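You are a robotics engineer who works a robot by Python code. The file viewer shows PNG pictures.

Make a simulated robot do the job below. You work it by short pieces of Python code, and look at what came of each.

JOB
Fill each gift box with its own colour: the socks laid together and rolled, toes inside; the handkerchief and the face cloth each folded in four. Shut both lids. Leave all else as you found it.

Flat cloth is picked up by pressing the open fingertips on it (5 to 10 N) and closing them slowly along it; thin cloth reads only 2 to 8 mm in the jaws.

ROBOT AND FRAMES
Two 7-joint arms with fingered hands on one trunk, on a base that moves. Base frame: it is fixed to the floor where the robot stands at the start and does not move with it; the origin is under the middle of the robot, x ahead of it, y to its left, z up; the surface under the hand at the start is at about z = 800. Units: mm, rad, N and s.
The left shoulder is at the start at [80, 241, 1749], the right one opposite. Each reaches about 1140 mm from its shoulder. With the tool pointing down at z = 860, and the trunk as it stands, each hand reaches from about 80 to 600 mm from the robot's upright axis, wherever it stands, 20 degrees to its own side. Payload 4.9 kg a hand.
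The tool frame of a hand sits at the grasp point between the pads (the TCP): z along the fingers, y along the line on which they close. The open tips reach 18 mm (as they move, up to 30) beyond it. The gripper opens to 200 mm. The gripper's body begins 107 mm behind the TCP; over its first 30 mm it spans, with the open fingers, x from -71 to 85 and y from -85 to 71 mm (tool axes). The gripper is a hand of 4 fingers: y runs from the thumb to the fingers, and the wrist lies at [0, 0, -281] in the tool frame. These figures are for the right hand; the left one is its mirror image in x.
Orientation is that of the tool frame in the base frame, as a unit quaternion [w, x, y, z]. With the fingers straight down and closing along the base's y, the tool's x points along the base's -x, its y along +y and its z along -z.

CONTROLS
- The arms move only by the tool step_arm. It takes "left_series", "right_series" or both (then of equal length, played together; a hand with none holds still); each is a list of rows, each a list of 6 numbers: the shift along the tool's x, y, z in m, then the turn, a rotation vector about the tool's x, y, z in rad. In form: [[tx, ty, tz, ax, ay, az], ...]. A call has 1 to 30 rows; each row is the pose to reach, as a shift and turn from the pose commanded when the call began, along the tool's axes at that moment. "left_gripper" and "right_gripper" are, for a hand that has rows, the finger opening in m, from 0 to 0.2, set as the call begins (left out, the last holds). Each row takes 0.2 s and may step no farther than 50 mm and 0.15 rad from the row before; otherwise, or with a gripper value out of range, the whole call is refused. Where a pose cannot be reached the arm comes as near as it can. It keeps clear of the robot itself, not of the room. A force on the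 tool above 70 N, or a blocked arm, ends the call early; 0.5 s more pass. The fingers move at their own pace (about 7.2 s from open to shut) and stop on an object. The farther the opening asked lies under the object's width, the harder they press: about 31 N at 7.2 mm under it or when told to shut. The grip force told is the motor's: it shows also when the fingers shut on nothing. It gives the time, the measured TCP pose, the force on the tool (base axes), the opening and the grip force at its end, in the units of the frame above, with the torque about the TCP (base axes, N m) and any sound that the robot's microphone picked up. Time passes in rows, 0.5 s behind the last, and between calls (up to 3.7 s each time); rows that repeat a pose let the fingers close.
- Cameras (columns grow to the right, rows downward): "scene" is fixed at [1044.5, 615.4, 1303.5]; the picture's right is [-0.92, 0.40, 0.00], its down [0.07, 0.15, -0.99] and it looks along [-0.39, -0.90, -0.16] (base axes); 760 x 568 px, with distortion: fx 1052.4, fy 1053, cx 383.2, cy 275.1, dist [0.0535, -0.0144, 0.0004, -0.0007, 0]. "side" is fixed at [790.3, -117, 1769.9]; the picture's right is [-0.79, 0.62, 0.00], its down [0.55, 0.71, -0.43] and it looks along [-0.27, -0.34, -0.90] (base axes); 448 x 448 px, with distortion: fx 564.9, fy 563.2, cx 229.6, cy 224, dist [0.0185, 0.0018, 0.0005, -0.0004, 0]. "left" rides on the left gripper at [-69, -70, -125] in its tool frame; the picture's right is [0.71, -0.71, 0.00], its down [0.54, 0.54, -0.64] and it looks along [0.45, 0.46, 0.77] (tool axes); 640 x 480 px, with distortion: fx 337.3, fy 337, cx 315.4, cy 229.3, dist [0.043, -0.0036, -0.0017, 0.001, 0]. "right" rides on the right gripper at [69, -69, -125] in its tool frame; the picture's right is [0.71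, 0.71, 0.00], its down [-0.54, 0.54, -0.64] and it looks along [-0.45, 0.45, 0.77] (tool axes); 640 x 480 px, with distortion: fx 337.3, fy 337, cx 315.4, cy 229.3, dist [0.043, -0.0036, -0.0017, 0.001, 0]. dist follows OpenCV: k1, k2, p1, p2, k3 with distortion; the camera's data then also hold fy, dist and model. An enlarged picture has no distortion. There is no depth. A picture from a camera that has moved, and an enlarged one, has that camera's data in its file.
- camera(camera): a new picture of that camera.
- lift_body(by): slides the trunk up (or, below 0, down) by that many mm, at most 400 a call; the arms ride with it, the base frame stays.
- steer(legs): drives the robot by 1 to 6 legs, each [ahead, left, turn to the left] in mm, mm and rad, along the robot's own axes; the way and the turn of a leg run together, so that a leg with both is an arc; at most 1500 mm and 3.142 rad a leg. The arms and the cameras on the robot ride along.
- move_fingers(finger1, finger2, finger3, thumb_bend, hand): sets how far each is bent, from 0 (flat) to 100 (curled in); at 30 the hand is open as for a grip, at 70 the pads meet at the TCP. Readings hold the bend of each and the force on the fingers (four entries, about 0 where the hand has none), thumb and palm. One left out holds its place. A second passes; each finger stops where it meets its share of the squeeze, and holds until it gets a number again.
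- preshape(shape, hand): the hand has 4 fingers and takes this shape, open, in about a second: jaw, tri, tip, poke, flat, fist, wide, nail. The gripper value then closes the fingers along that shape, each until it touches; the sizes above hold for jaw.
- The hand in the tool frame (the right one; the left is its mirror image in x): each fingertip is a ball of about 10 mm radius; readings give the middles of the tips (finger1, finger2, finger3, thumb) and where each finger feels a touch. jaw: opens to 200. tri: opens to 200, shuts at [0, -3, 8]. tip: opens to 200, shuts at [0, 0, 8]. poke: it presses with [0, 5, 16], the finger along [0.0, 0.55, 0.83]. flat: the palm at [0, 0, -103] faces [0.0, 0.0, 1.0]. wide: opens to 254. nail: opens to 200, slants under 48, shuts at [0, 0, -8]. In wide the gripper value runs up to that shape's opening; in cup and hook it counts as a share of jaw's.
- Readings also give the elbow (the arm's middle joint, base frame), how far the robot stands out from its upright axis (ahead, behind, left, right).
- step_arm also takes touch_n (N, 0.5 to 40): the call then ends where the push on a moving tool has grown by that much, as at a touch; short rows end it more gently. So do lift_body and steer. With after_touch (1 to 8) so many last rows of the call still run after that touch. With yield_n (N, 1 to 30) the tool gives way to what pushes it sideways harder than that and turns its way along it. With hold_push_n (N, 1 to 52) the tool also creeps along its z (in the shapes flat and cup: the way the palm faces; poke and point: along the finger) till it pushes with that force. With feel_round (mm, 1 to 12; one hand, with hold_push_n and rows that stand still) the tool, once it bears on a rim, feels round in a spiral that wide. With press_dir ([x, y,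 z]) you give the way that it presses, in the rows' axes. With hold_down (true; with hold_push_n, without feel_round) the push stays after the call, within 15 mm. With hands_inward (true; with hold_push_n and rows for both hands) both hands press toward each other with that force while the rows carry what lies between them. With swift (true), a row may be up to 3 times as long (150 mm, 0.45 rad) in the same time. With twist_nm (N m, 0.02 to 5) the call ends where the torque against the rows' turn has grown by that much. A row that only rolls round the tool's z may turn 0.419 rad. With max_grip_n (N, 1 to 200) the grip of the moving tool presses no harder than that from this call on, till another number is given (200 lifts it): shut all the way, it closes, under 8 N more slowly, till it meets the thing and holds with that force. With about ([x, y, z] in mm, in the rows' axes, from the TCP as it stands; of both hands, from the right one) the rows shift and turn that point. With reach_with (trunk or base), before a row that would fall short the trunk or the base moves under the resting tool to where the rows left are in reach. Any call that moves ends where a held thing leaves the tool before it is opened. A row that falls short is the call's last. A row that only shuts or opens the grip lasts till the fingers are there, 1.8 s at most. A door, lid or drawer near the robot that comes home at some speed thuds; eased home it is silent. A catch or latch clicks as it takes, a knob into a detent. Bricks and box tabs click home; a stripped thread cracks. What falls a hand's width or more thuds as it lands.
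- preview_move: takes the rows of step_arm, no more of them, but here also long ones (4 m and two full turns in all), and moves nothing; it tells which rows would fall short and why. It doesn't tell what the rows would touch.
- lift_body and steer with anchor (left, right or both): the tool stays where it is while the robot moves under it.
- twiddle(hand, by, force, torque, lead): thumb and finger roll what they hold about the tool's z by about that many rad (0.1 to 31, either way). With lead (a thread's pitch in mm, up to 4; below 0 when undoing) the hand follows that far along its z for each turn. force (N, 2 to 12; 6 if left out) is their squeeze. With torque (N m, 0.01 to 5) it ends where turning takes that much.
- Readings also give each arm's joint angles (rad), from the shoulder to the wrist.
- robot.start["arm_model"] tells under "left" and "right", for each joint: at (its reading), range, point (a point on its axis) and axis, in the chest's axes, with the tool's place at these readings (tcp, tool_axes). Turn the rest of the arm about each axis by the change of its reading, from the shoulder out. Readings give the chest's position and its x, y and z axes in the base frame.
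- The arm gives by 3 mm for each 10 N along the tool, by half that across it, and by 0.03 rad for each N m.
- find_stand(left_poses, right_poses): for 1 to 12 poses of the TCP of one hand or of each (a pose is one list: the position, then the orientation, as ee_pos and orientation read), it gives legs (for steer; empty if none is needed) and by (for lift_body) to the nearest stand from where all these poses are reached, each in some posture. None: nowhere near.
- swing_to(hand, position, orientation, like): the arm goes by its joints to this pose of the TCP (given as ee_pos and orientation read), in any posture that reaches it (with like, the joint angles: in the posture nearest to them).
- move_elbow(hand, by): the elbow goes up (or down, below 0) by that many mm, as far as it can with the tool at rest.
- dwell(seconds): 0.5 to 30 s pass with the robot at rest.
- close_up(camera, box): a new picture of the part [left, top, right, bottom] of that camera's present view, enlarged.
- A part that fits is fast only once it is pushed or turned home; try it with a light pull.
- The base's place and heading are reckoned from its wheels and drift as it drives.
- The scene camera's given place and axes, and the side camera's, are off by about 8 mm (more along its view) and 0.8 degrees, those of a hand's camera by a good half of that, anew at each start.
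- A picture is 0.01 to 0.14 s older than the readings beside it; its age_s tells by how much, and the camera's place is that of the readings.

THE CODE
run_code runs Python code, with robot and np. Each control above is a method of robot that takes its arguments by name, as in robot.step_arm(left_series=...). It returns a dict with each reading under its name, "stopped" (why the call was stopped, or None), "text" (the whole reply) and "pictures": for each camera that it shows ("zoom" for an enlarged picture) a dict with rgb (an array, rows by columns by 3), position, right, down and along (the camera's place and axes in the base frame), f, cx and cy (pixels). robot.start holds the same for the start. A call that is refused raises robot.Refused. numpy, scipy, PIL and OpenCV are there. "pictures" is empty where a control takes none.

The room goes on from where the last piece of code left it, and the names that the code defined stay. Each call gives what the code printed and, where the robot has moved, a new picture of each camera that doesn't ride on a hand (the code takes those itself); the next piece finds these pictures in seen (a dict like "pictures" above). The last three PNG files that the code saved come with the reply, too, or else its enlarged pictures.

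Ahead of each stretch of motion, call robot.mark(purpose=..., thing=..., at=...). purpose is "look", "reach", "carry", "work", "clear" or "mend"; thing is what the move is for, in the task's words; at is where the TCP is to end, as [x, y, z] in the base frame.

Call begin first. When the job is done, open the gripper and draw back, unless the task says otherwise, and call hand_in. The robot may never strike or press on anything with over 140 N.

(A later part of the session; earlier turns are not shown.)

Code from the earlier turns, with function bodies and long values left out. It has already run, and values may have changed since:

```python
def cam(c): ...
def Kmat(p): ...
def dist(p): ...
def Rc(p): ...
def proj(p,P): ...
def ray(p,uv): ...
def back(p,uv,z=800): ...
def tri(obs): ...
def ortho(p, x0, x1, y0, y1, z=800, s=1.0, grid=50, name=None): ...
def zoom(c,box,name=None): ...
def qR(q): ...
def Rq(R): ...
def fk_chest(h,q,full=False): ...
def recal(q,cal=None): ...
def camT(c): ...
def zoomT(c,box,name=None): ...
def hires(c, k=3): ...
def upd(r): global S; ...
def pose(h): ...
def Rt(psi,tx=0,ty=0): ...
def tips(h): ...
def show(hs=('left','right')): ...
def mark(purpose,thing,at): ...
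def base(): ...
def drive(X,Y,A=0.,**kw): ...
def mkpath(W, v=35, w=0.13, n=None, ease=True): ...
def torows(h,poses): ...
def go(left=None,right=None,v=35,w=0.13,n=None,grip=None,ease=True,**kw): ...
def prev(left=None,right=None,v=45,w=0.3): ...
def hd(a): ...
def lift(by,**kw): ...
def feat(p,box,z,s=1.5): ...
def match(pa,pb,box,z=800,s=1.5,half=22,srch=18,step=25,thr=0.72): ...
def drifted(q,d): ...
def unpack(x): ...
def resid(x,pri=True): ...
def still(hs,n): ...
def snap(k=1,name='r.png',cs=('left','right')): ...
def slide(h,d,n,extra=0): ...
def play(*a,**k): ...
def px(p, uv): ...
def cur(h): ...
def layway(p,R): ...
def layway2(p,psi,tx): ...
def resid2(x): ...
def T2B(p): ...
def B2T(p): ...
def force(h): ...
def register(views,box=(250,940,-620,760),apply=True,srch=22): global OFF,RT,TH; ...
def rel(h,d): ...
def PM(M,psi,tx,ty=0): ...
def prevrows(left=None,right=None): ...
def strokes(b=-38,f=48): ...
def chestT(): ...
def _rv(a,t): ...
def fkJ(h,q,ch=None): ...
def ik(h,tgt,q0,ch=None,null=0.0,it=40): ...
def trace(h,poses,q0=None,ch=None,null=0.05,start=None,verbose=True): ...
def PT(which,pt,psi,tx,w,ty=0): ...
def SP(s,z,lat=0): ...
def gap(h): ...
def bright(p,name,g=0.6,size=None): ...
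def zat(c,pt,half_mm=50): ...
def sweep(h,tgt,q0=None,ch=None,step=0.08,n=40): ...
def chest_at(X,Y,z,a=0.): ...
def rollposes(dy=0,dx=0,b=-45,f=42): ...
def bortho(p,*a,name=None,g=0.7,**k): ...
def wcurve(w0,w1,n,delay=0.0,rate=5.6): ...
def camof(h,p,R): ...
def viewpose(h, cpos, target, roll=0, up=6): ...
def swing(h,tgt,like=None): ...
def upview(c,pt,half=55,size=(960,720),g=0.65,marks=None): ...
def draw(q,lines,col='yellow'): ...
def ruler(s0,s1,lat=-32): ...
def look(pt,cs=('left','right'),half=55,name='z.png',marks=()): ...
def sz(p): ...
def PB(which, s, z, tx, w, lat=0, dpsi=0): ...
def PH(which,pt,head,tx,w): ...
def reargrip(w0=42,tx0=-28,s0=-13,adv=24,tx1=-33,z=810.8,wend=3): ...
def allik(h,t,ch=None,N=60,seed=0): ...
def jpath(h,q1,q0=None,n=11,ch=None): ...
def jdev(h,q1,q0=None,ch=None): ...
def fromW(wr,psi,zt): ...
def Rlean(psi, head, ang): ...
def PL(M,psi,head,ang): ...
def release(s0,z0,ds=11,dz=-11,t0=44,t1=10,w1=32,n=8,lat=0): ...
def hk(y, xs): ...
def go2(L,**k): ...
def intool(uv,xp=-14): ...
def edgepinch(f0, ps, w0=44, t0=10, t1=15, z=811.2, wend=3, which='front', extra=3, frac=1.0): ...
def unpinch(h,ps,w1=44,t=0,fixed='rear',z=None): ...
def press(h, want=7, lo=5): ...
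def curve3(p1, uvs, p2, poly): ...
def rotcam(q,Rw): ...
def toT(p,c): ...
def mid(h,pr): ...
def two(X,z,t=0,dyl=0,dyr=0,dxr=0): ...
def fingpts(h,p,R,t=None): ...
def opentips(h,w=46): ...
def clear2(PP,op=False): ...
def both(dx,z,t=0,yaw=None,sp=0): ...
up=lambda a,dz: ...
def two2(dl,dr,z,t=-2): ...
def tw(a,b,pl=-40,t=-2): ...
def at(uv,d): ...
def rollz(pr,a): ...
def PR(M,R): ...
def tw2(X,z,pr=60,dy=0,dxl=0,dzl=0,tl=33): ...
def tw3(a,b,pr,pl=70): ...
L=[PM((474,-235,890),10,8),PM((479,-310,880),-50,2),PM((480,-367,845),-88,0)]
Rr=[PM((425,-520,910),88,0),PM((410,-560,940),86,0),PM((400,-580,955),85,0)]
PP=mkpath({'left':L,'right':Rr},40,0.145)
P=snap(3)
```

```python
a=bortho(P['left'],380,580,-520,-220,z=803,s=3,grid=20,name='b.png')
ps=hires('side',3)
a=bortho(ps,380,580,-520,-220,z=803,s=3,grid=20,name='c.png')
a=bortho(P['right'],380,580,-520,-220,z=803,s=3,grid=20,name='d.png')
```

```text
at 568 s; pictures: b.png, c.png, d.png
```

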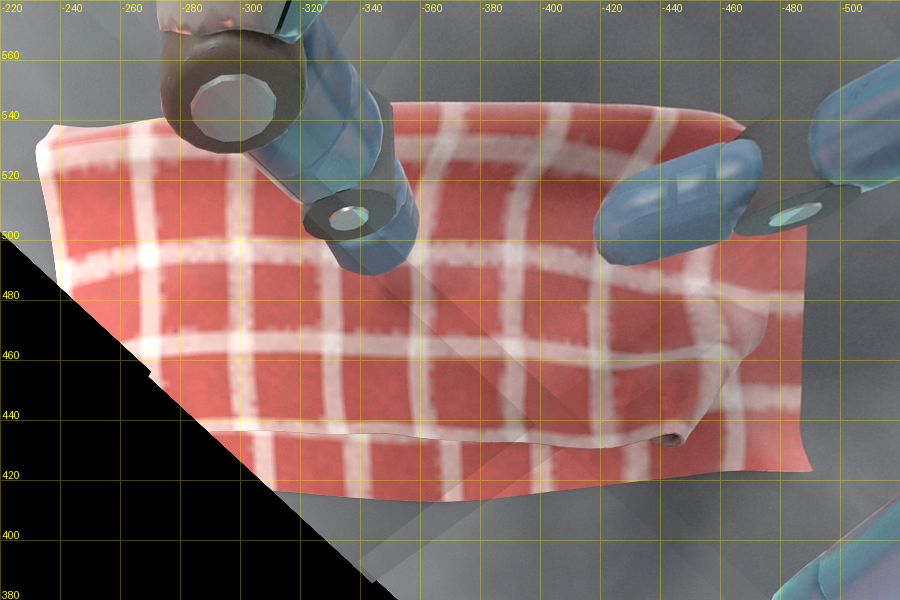

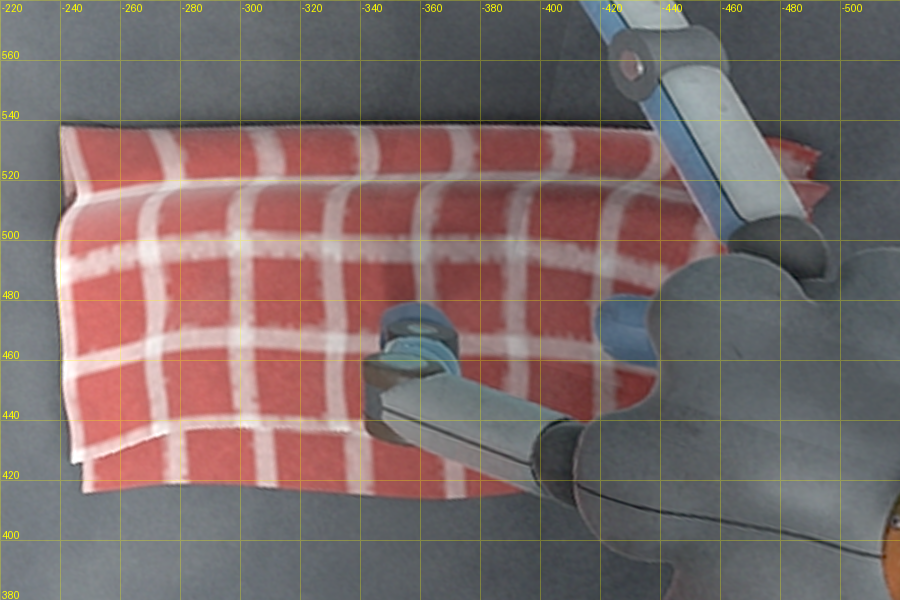

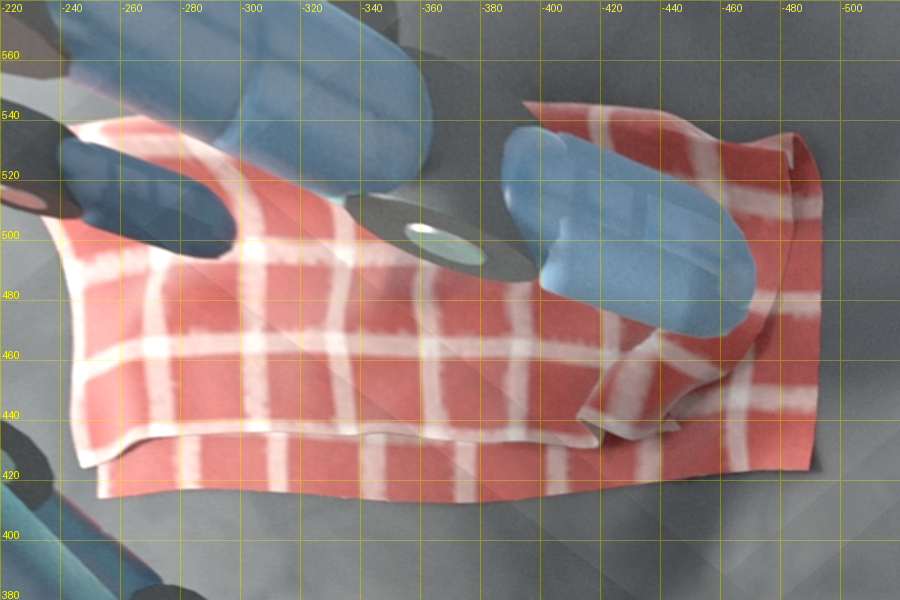

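```python
mark('reach','red handkerchief',(479,-366,817))
f0=force('left')
r=go(left=[PM((479,-366,822),-90,0),PM((479,-366,809.2),-90,0)],v=14)
print(force('left'),f0)
print(press('left'))
show(['left'])
```

```text
[1.34500205 0.91704389 7.1       ] [ 0.40534856  1.81540424 -1.2       ]
7.099999999999998
t 569.5 stopped None
left [ 479.9 -366.2  819.5] psi -89.9 z [-0.  0. -1.] F [1.3 0.9 7.1] w 46.4 gf 0.1 ff [0.0, 0.0, 0.1, 0.1, 0.1, 0.1]
   tips [[-144.1, -0.2, -11.0], [0.5, 32.0, 7.9], [146.1, 0.2, -14.3], [-0.1, -32.7, 8.1]] q [0.061, 1.361, -2.239, 1.534, 1.328, -0.909, 0.054] el [ 451.  -43. 1363.]
at 570 s; pictures: scene, side
```

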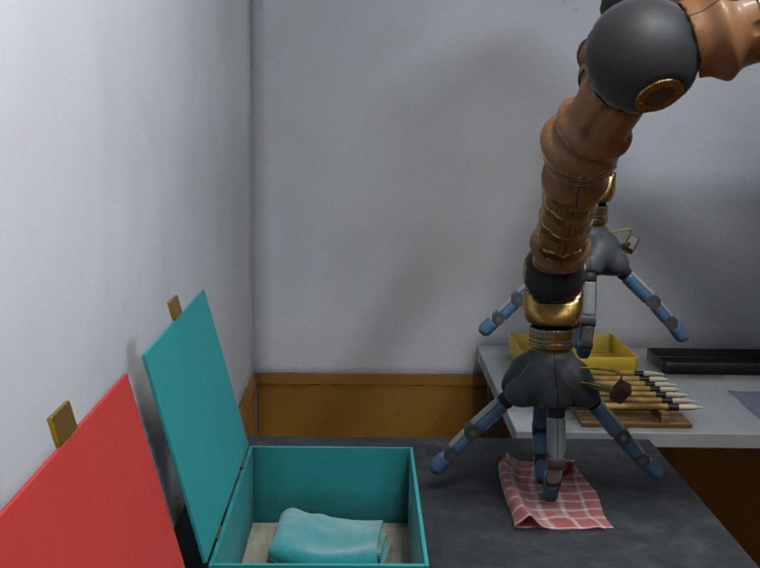

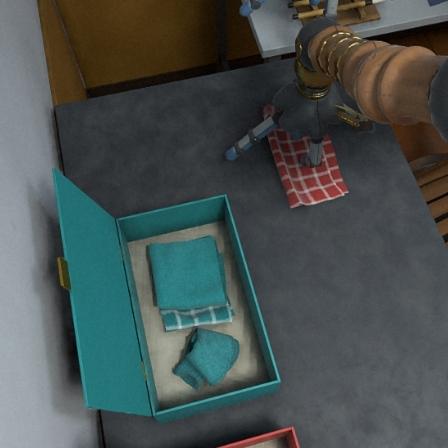

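```python
mark('work','red handkerchief',(479,-366,817))
r=play(still(['left'],11),{'left':0},hold_push_n=7.5,max_grip_n=14)
show(['left']);print(gap('left'))
V=look((480,-368,810),('left','right'),150,'a.png')
```

```text
t 573.7 stopped None
left [ 479.1 -366.5  820.7] psi -89.9 z [-0.  0. -1.] F [1.8 2.  7.2] w 0.0 gf 14.0 ff [0.0, 0.0, 0.0, 0.0, 0.1, 0.0]
   tips [[-128.0, -0.1, 1.2], [0.4, 9.6, 9.0], [115.9, -0.2, 5.4], [0.3, -8.4, 9.2]] q [0.059, 1.367, -2.241, 1.538, 1.33, -0.909, 0.058] el [ 451.  -44. 1365.]
18.0
at 574 s; pictures: scene, side, a.png
```

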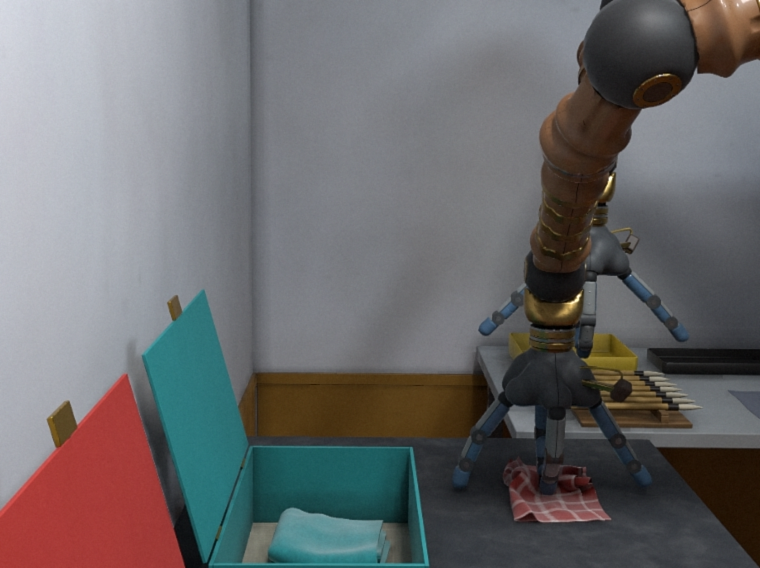

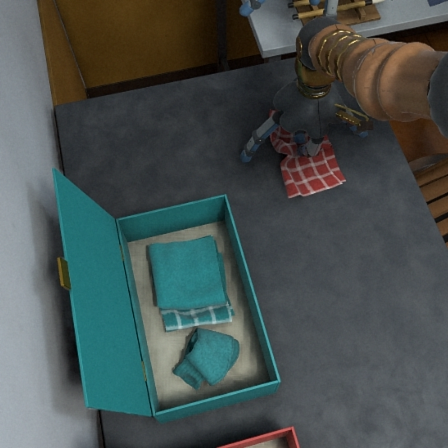

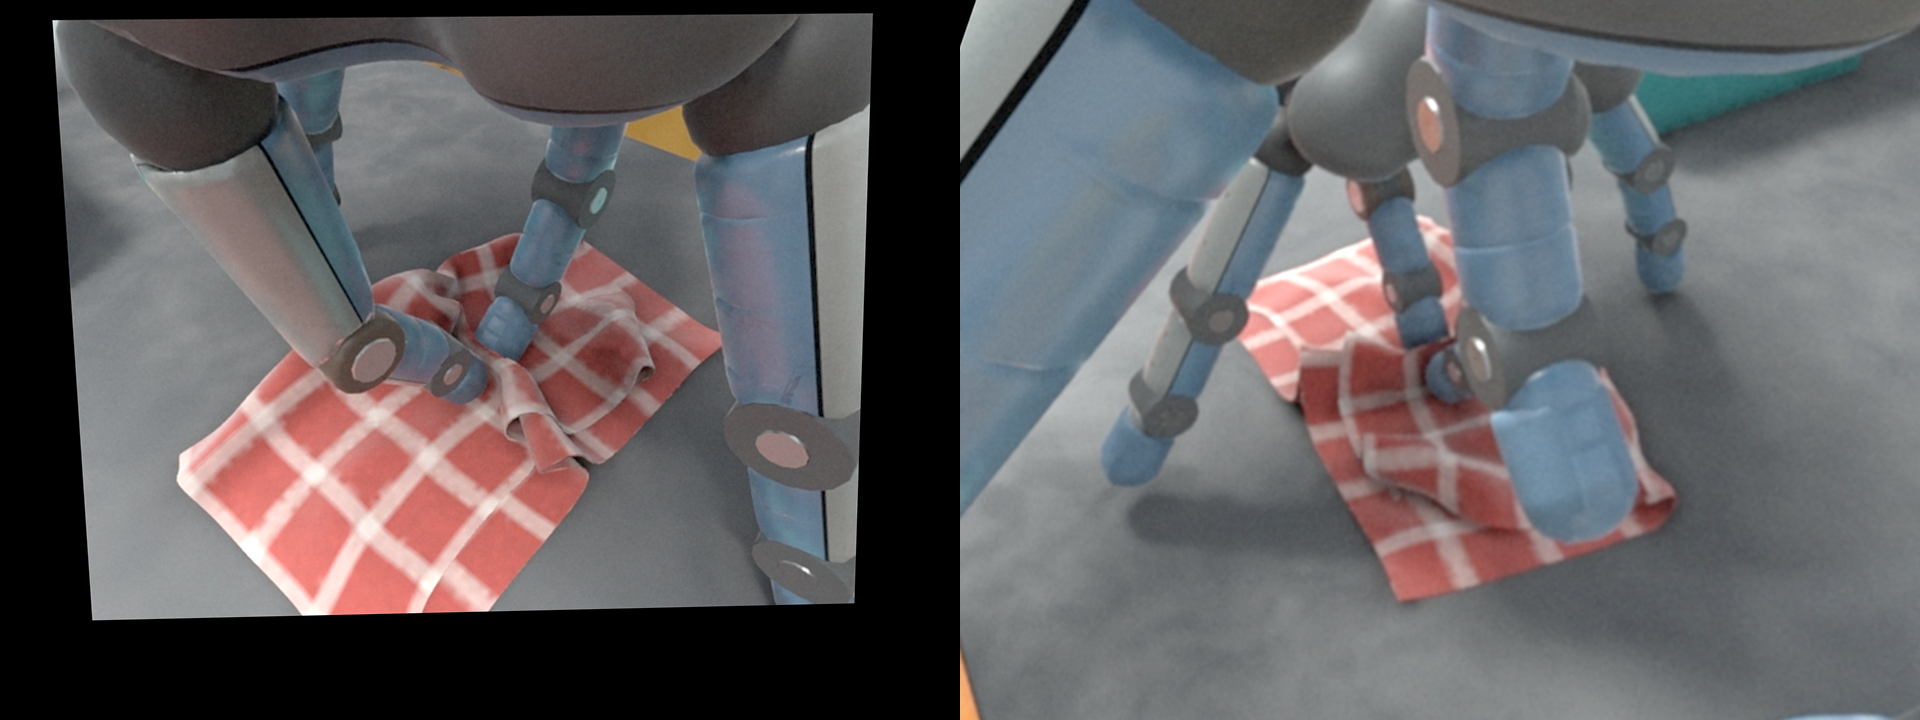

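```python
mark('work','red handkerchief',(479,-366,1038))
r=go(left=[PM((479,-366,835),-90,0),PM((479,-366,900),-90,0),PM((479,-366,1030),-90,0)],v=18)
show(['left']);print(gap('left'))
V=look((480,-366,975),('left','right'),110,'a.png')
V2=look((480,-366,975),('scene','side'),110,'b.png')
```

```text
t 577.0 stopped None
left [ 479.  -365.4 1036.7] psi -90.3 z [ 0.  0. -1.] F [-0.2  0.1 -1.5] w 0.0 gf 14.8 ff [0.0, 0.1, 0.1, 0.1, 0.0, 0.1]
   tips [[-128.0, -0.1, 1.2], [0.4, 9.6, 9.0], [115.9, -0.2, 5.4], [0.3, -8.4, 9.2]] q [0.175, 1.688, -2.04, 1.861, 1.546, -1.087, 0.08] el [ 463.    4. 1513.]
18.0
at 578 s; pictures: scene, side, a.png, b.png
```

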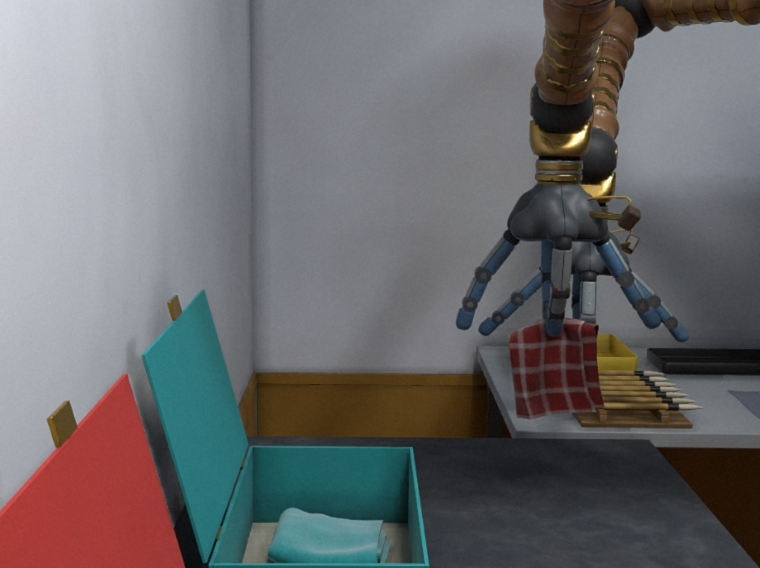

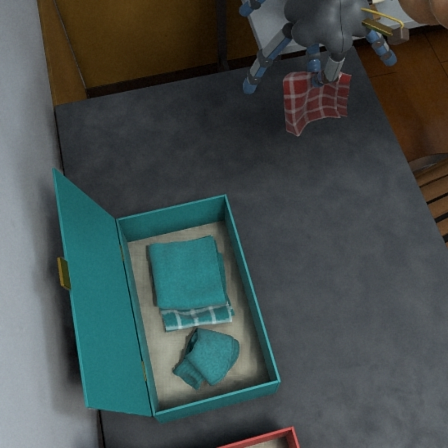

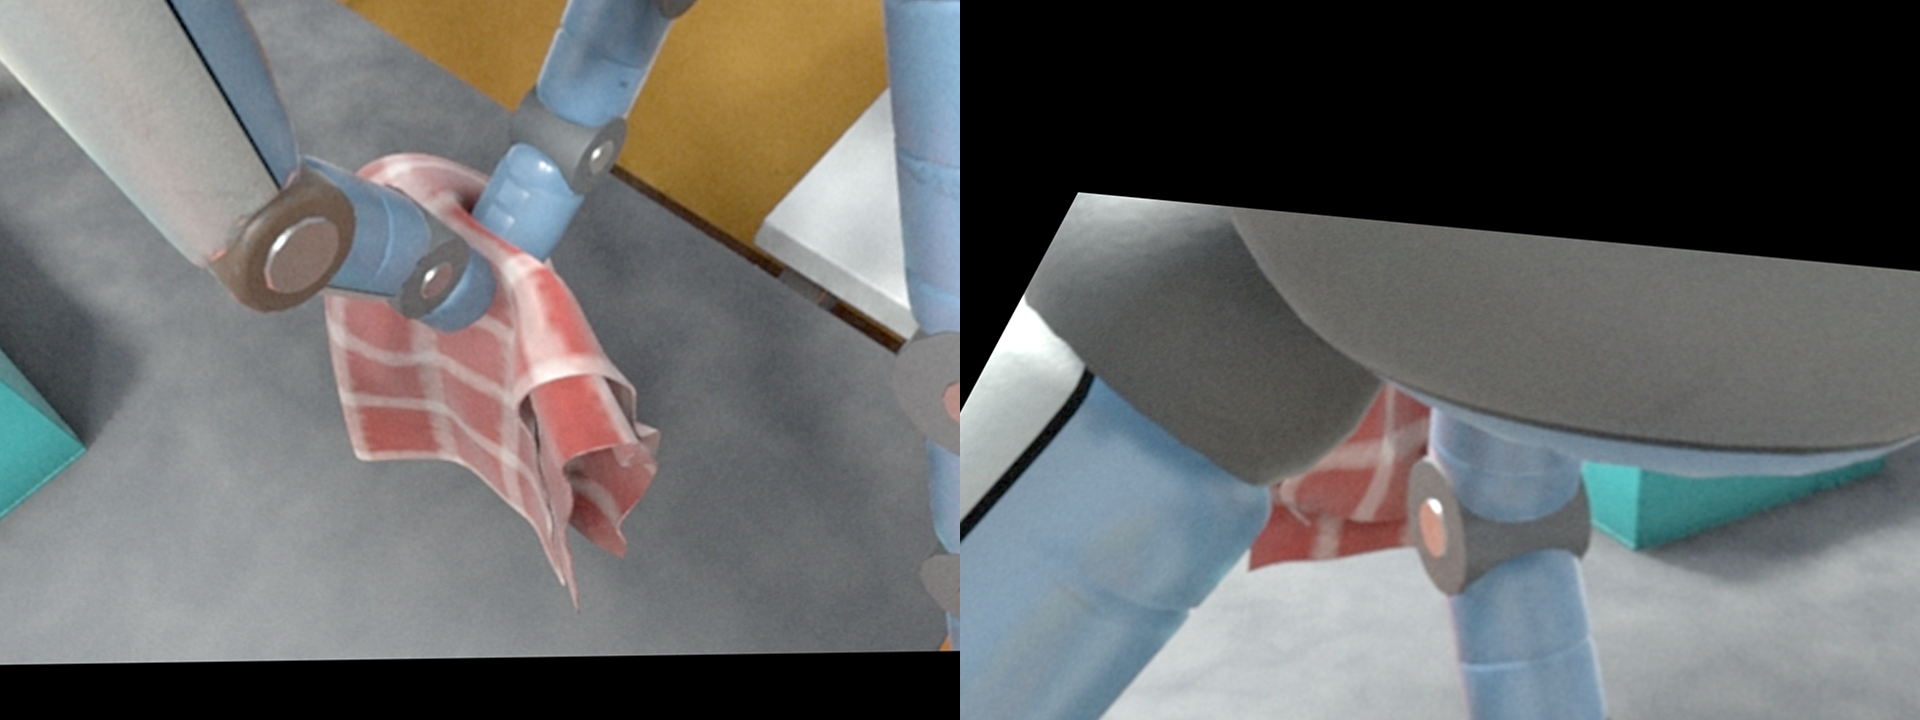

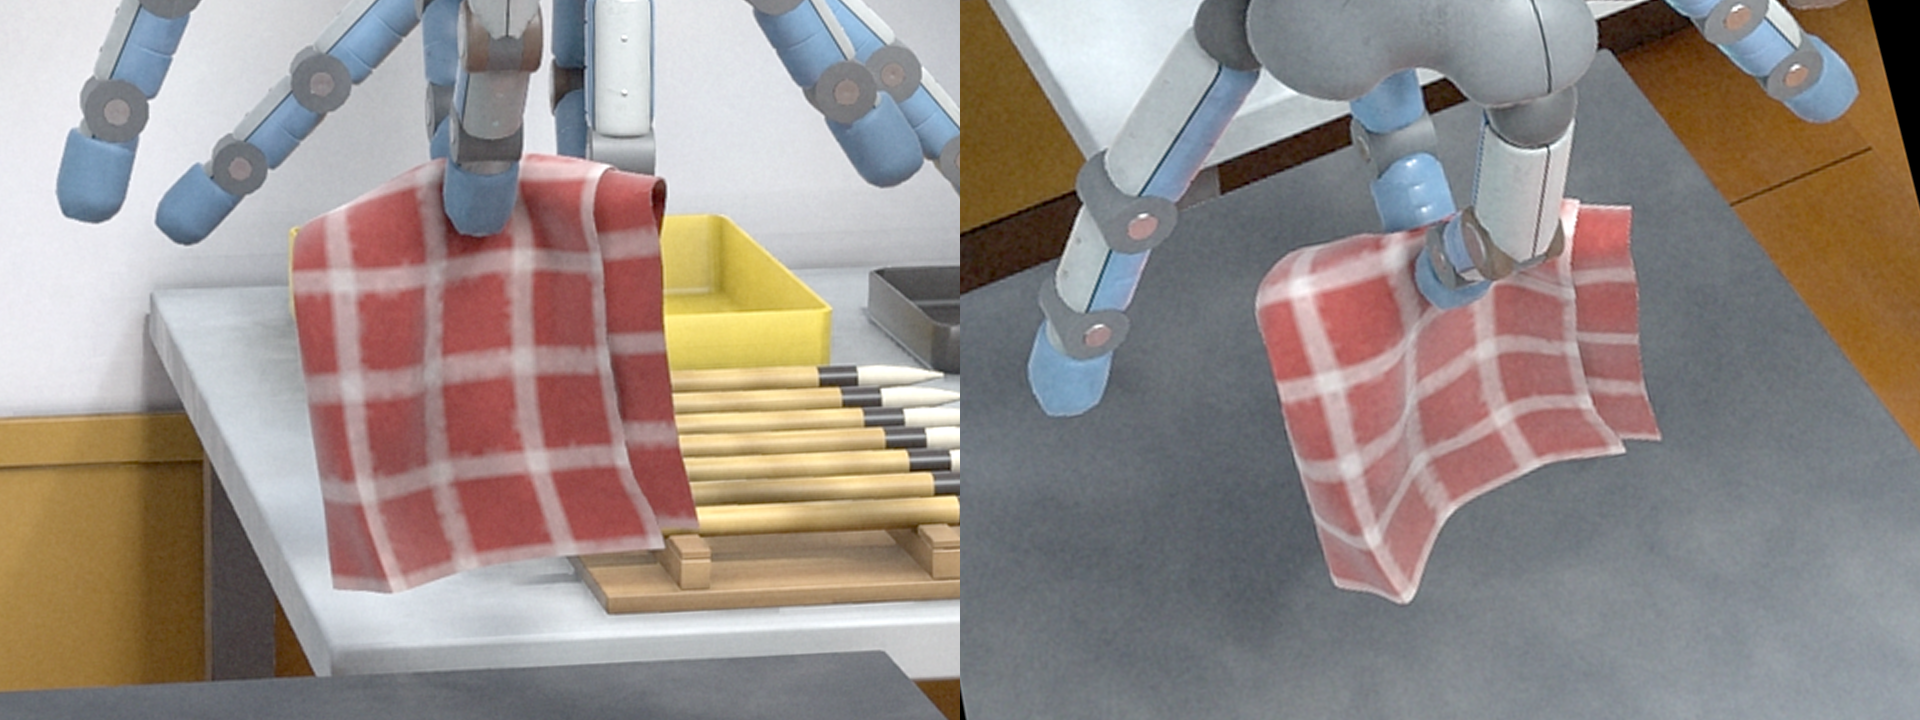

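```python
V=look((435,-375,945),('left','right'),50,'a.png')
```

```text
at 578 s; pictures: a.png
```

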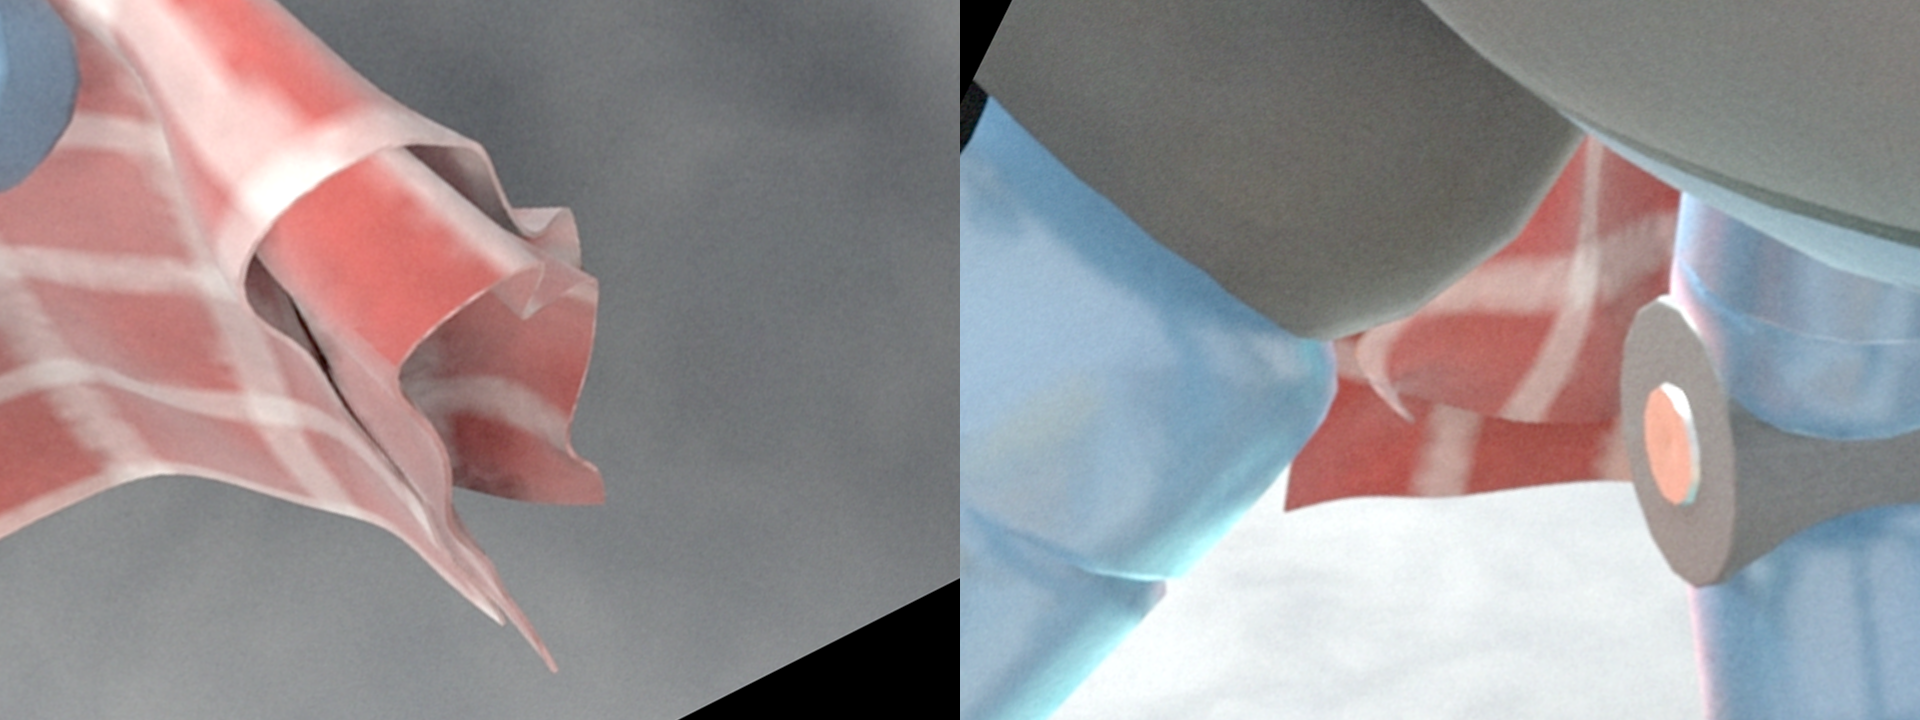

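```python
pl=V['left'];pr_=V['right']
print(ray(pl,(530,290)))
V=look((428,-378,968),('left',),22,'a.png')
V3=look((432,-378,940),('right',),25,'b.png')
print(tri([(pl,(603,500)),(pr_,(1286-960,511))]))
```

```text
[[ 0.10474768 -0.40378024 -0.90883961]]
(array([ 413.7, -368.5,  922.1]), array([0.2, 0.2]))
at 578 s; pictures: a.png, b.png
```

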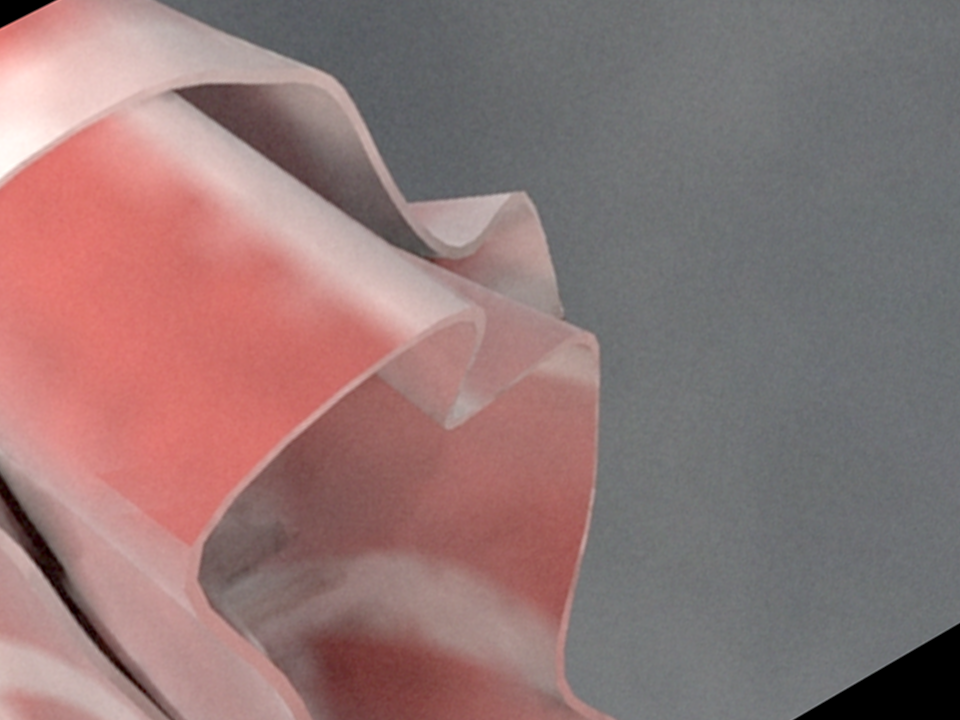

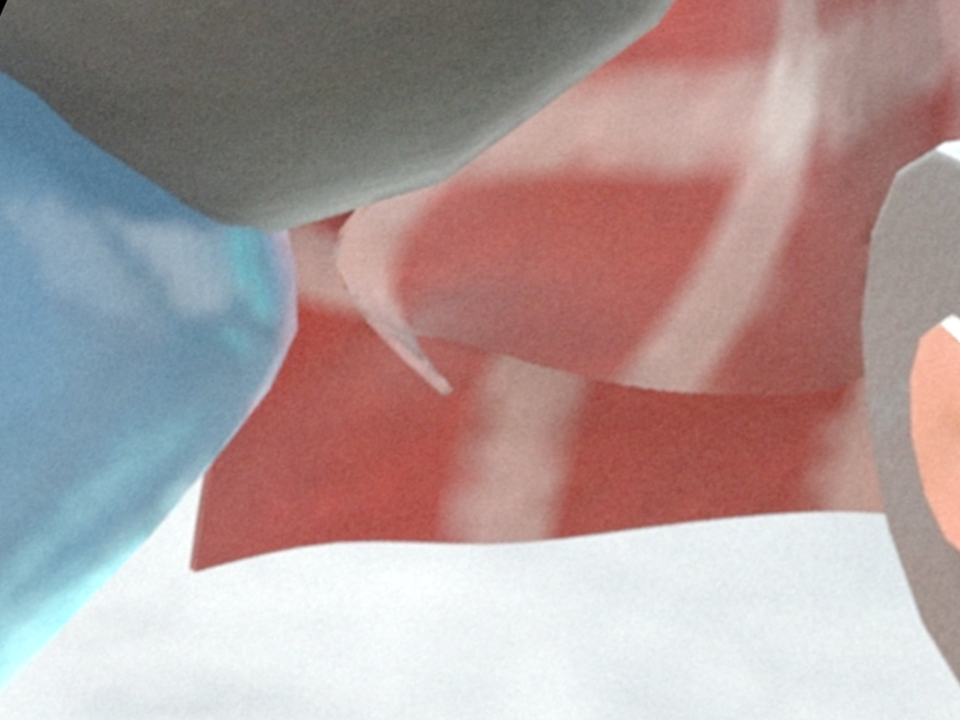

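```python
def F2(pt,ps=75,tx=-48,w=42): return PT('front',pt,ps,tx,w)
A=[F2((412,-490,955),80,-25),F2((417,-425,943))]
Bp=[F2((419,-380,938)),F2((421,-335,946))]
r=prev(None,A+Bp)
PP=mkpath({'right':A+Bp,'left':[cur('left')]*4},30,0.13)
print(clear2(PP))
trace('right',PP['right'][::3])
for q in A+Bp: print(np.round([q[0]+q[1]@np.array(t) for t in tips('right')]))
```

```text
every row is in reach
right fingertips at the last pose, as now bent (base frame): [[116.0, -410.0, 936.0], [252.0, -473.0, 945.0], [344.0, -592.0, 936.0], [227.0, -505.0, 900.0]]
[129, 123, 116, 110, 104, 99, 95, 88, 76, 67, 62, 58]
0 [ 1.18  1.52 -2.19  2.24  1.13 -1.06 -0.29] mg 0.33 j4 e 0.000 el [ 229. -917. 1434.]
1 [ 1.37  1.36 -2.17  2.19  1.24 -0.86 -0.52] mg 0.38 j4 e 0.000 el [ 146. -936. 1362.]
2 [ 1.5   1.19 -2.25  2.09  1.43 -0.61 -0.82] mg 0.32 j3 e 0.000 el [  89. -921. 1287.]
3 [ 1.43  1.07 -2.26  2.09  1.27 -0.57 -0.67] mg 0.30 j3 e 0.000 el [ 110. -892. 1242.]
[[ 137. -579. -175.]
 [  -6. -545. -148.]
 [-153. -551. -185.]
 [ -11. -600. -174.]]
[[ 253.  -53. -150.]
 [ 110.  -17. -122.]
 [ -33.    6. -168.]
 [ 104.  -58. -167.]]
[[ 255.   -8. -155.]
 [ 112.   28. -127.]
 [ -31.   51. -173.]
 [ 106.  -13. -172.]]
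[[ 257.   37. -147.]
 [ 114.   73. -119.]
 [ -29.   96. -165.]
 [ 108.   32. -164.]]
at 578 s; pictures: scene, side
```

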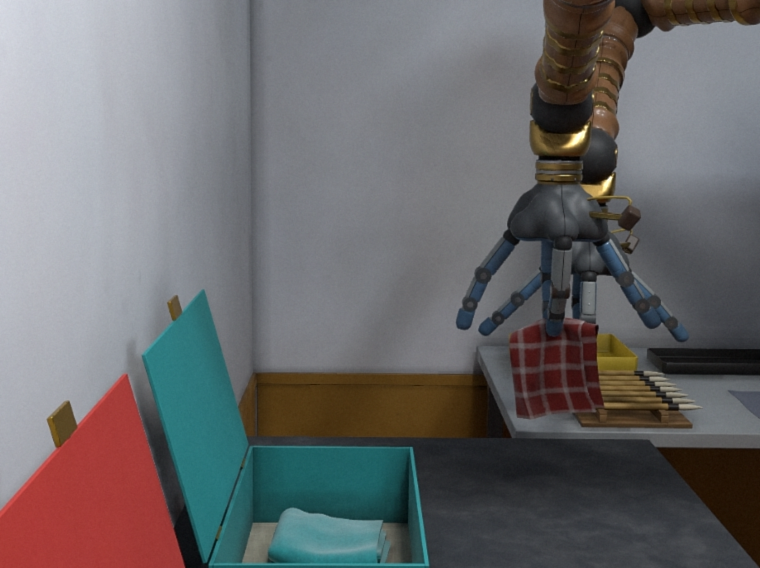

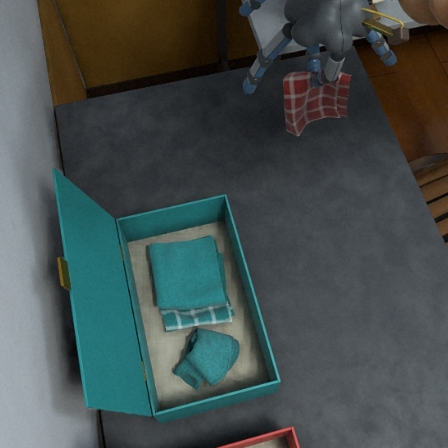

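```python
mark('mend','red handkerchief',A[-1][0])
r=go(right=A,v=32,w=0.13)
show(['right']);print(np.round(tips('right')))
V=look((460,-378,965),('right','left'),85,'a.png')
```

```text
t 580.0 stopped None
right [ 410.5 -451.4  924.6] psi 75.2 z [ 0.19  0.71 -0.67] F [2.1 0.5 0.4] w 41.4 gf 0.1 ff [0.0, 0.1, 0.0, 0.0, 0.1, 0.1]
   tips [[146.0, -0.5, -13.4], [0.7, 30.9, 7.7], [-146.4, -0.9, -12.8], [0.5, -30.4, 7.5]] q [1.353, 1.318, -2.372, 2.077, 1.58, -0.323, -0.873] el [ 145. -930. 1340.]
[[ 267. -424.  933.]
 [ 417. -426.  942.]
 [ 549. -499.  933.]
 [ 406. -466.  897.]]
at 580 s; pictures: scene, side, a.png
```

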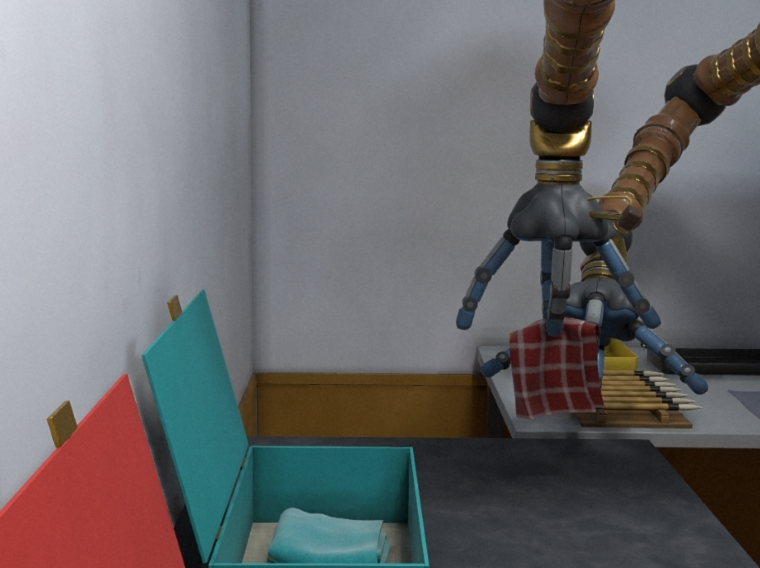

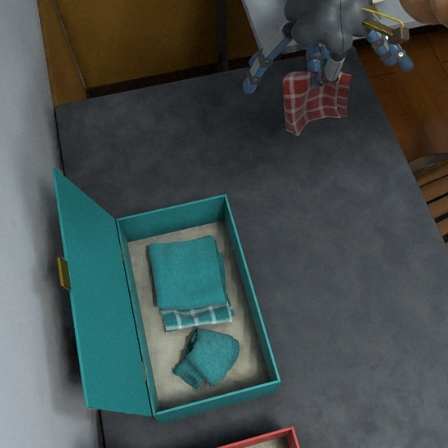

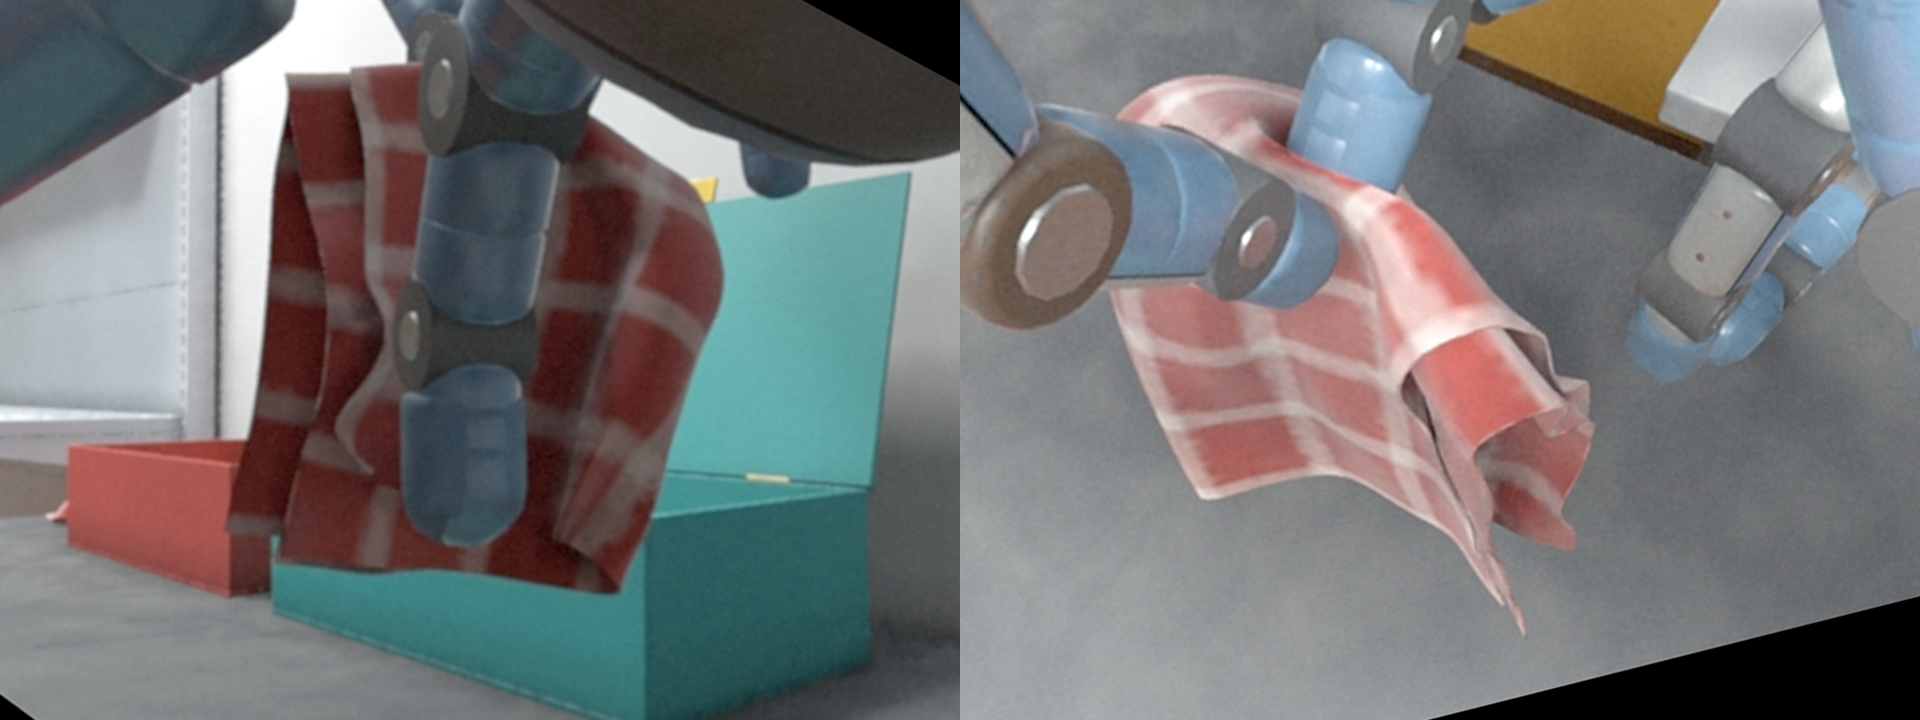

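```python
V4=look((435,-378,950),('right',),35,'a.png')
pr2=V['right']
print('tip',tri([(pr2,(373,472)),(V3['right'],(448,391))]))
print('inner corner',tri([(pr2,(279,561)),(V3['right'],(193,569))]))
print('inner corner',tri([(pr2,(279,561)),(V['left'],(1574-960,548))]))
```

```text
tip (array([ 427.7, -381.9,  940.5]), array([0.3, 0.3]))
inner corner (array([ 414.2, -365.9,  921. ]), array([0.4, 0.4]))
inner corner (array([ 412.9, -368. ,  921.6]), array([0.3, 0.3]))
at 580 s; pictures: a.png
```

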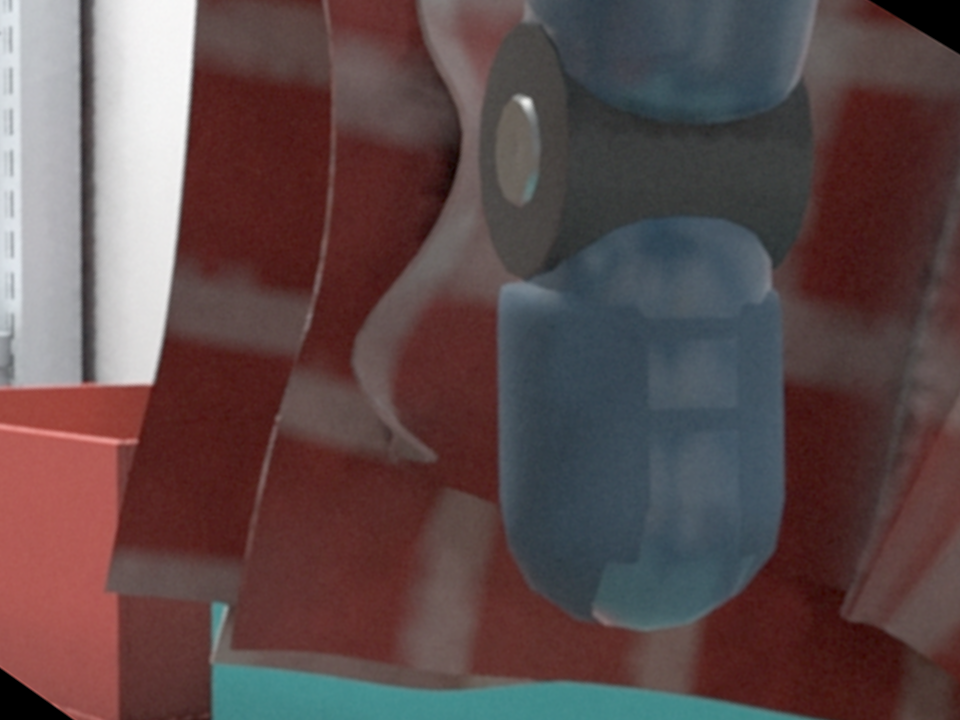

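```python
Bp=[F2((414,-388,932),64,-55),F2((420,-345,937),60,-58),F2((423,-333,942),60,-58)]
PP=mkpath({'right':Bp,'left':[cur('left')]*3},14,0.1)
print(clear2(PP))
mark('mend','red handkerchief',Bp[-1][0])
r=play({'right':PP['right']})
show(['right']);print(np.round(tips('right')))
V=look((440,-368,955),('right','left'),60,'a.png')
```

```text
[94, 91, 84, 76, 70, 63, 56, 51, 50]
t 582.3 stopped None
right [ 410.6 -353.3  919.3] psi 60.1 z [ 0.42  0.73 -0.53] F [2.7 1.4 0.3] w 41.4 gf 0.1 ff [0.0, 0.0, 0.0, 0.1, 0.1, 0.0]
   tips [[146.0, -0.5, -13.4], [0.7, 30.9, 7.7], [-146.4, -0.9, -12.8], [0.5, -30.4, 7.5]] q [1.674, 0.895, -2.433, 2.131, 0.881, -0.421, -0.407] el [  17. -853. 1176.]
[[ 278. -291.  925.]
 [ 421. -333.  941.]
 [ 532. -436.  926.]
 [ 405. -362.  890.]]
at 583 s; pictures: scene, side, a.png
```

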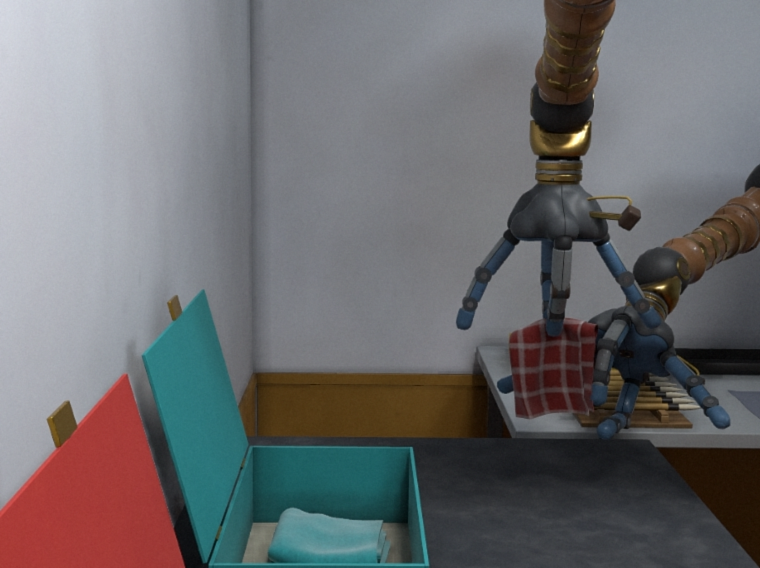

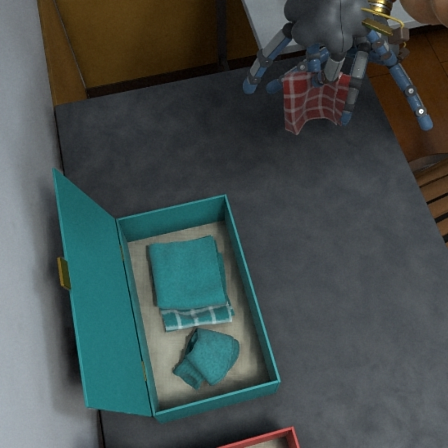

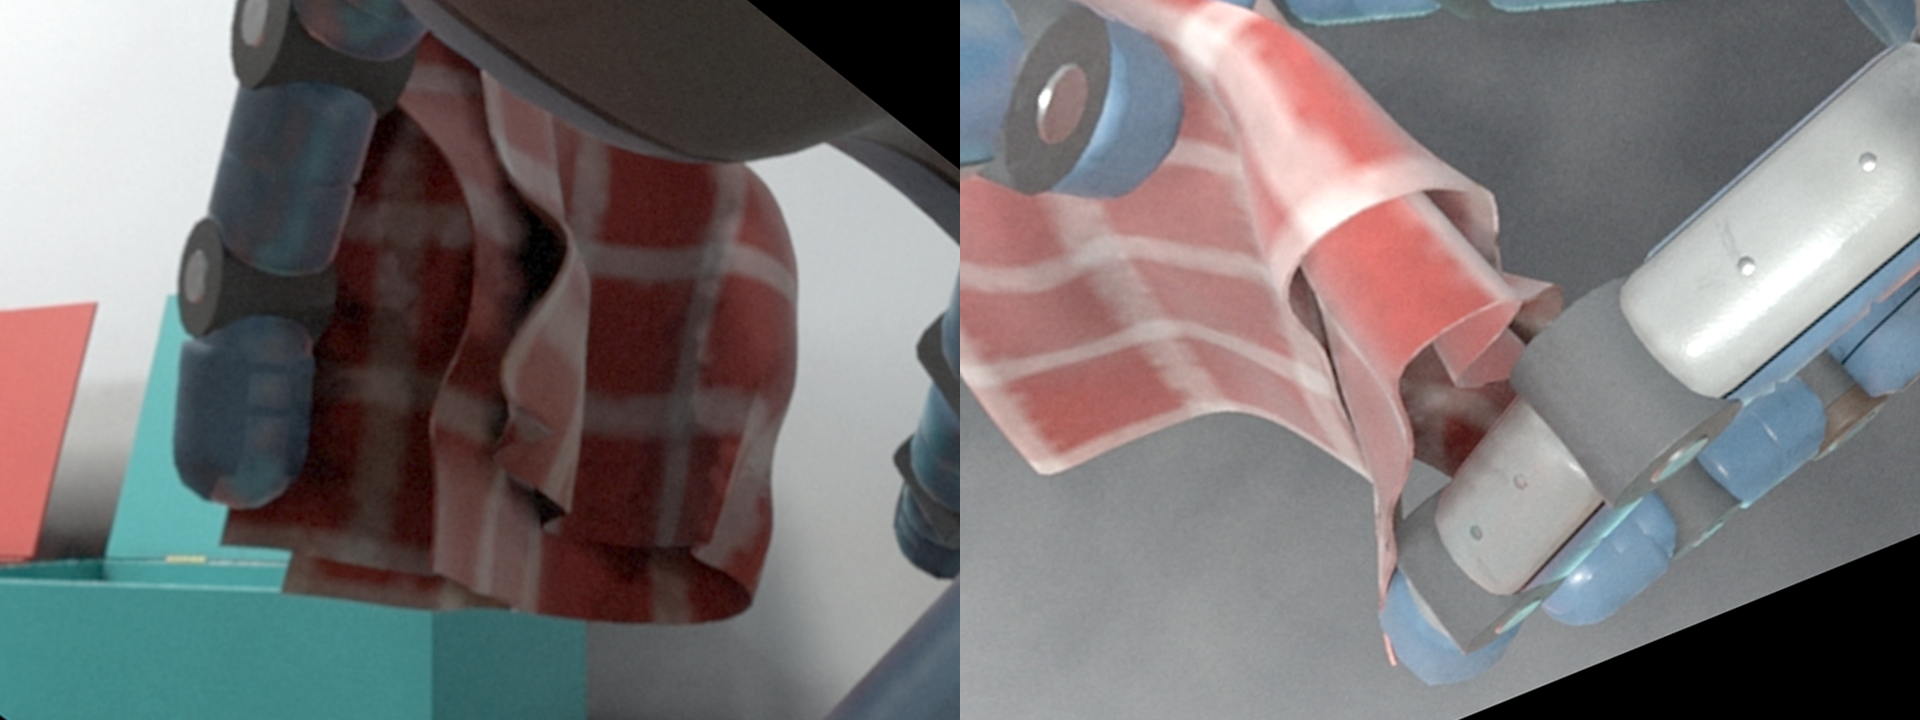

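```python
V5=look((430,-384,944),('right',),24,'a.png')
```

```text
at 584 s; pictures: a.png
```

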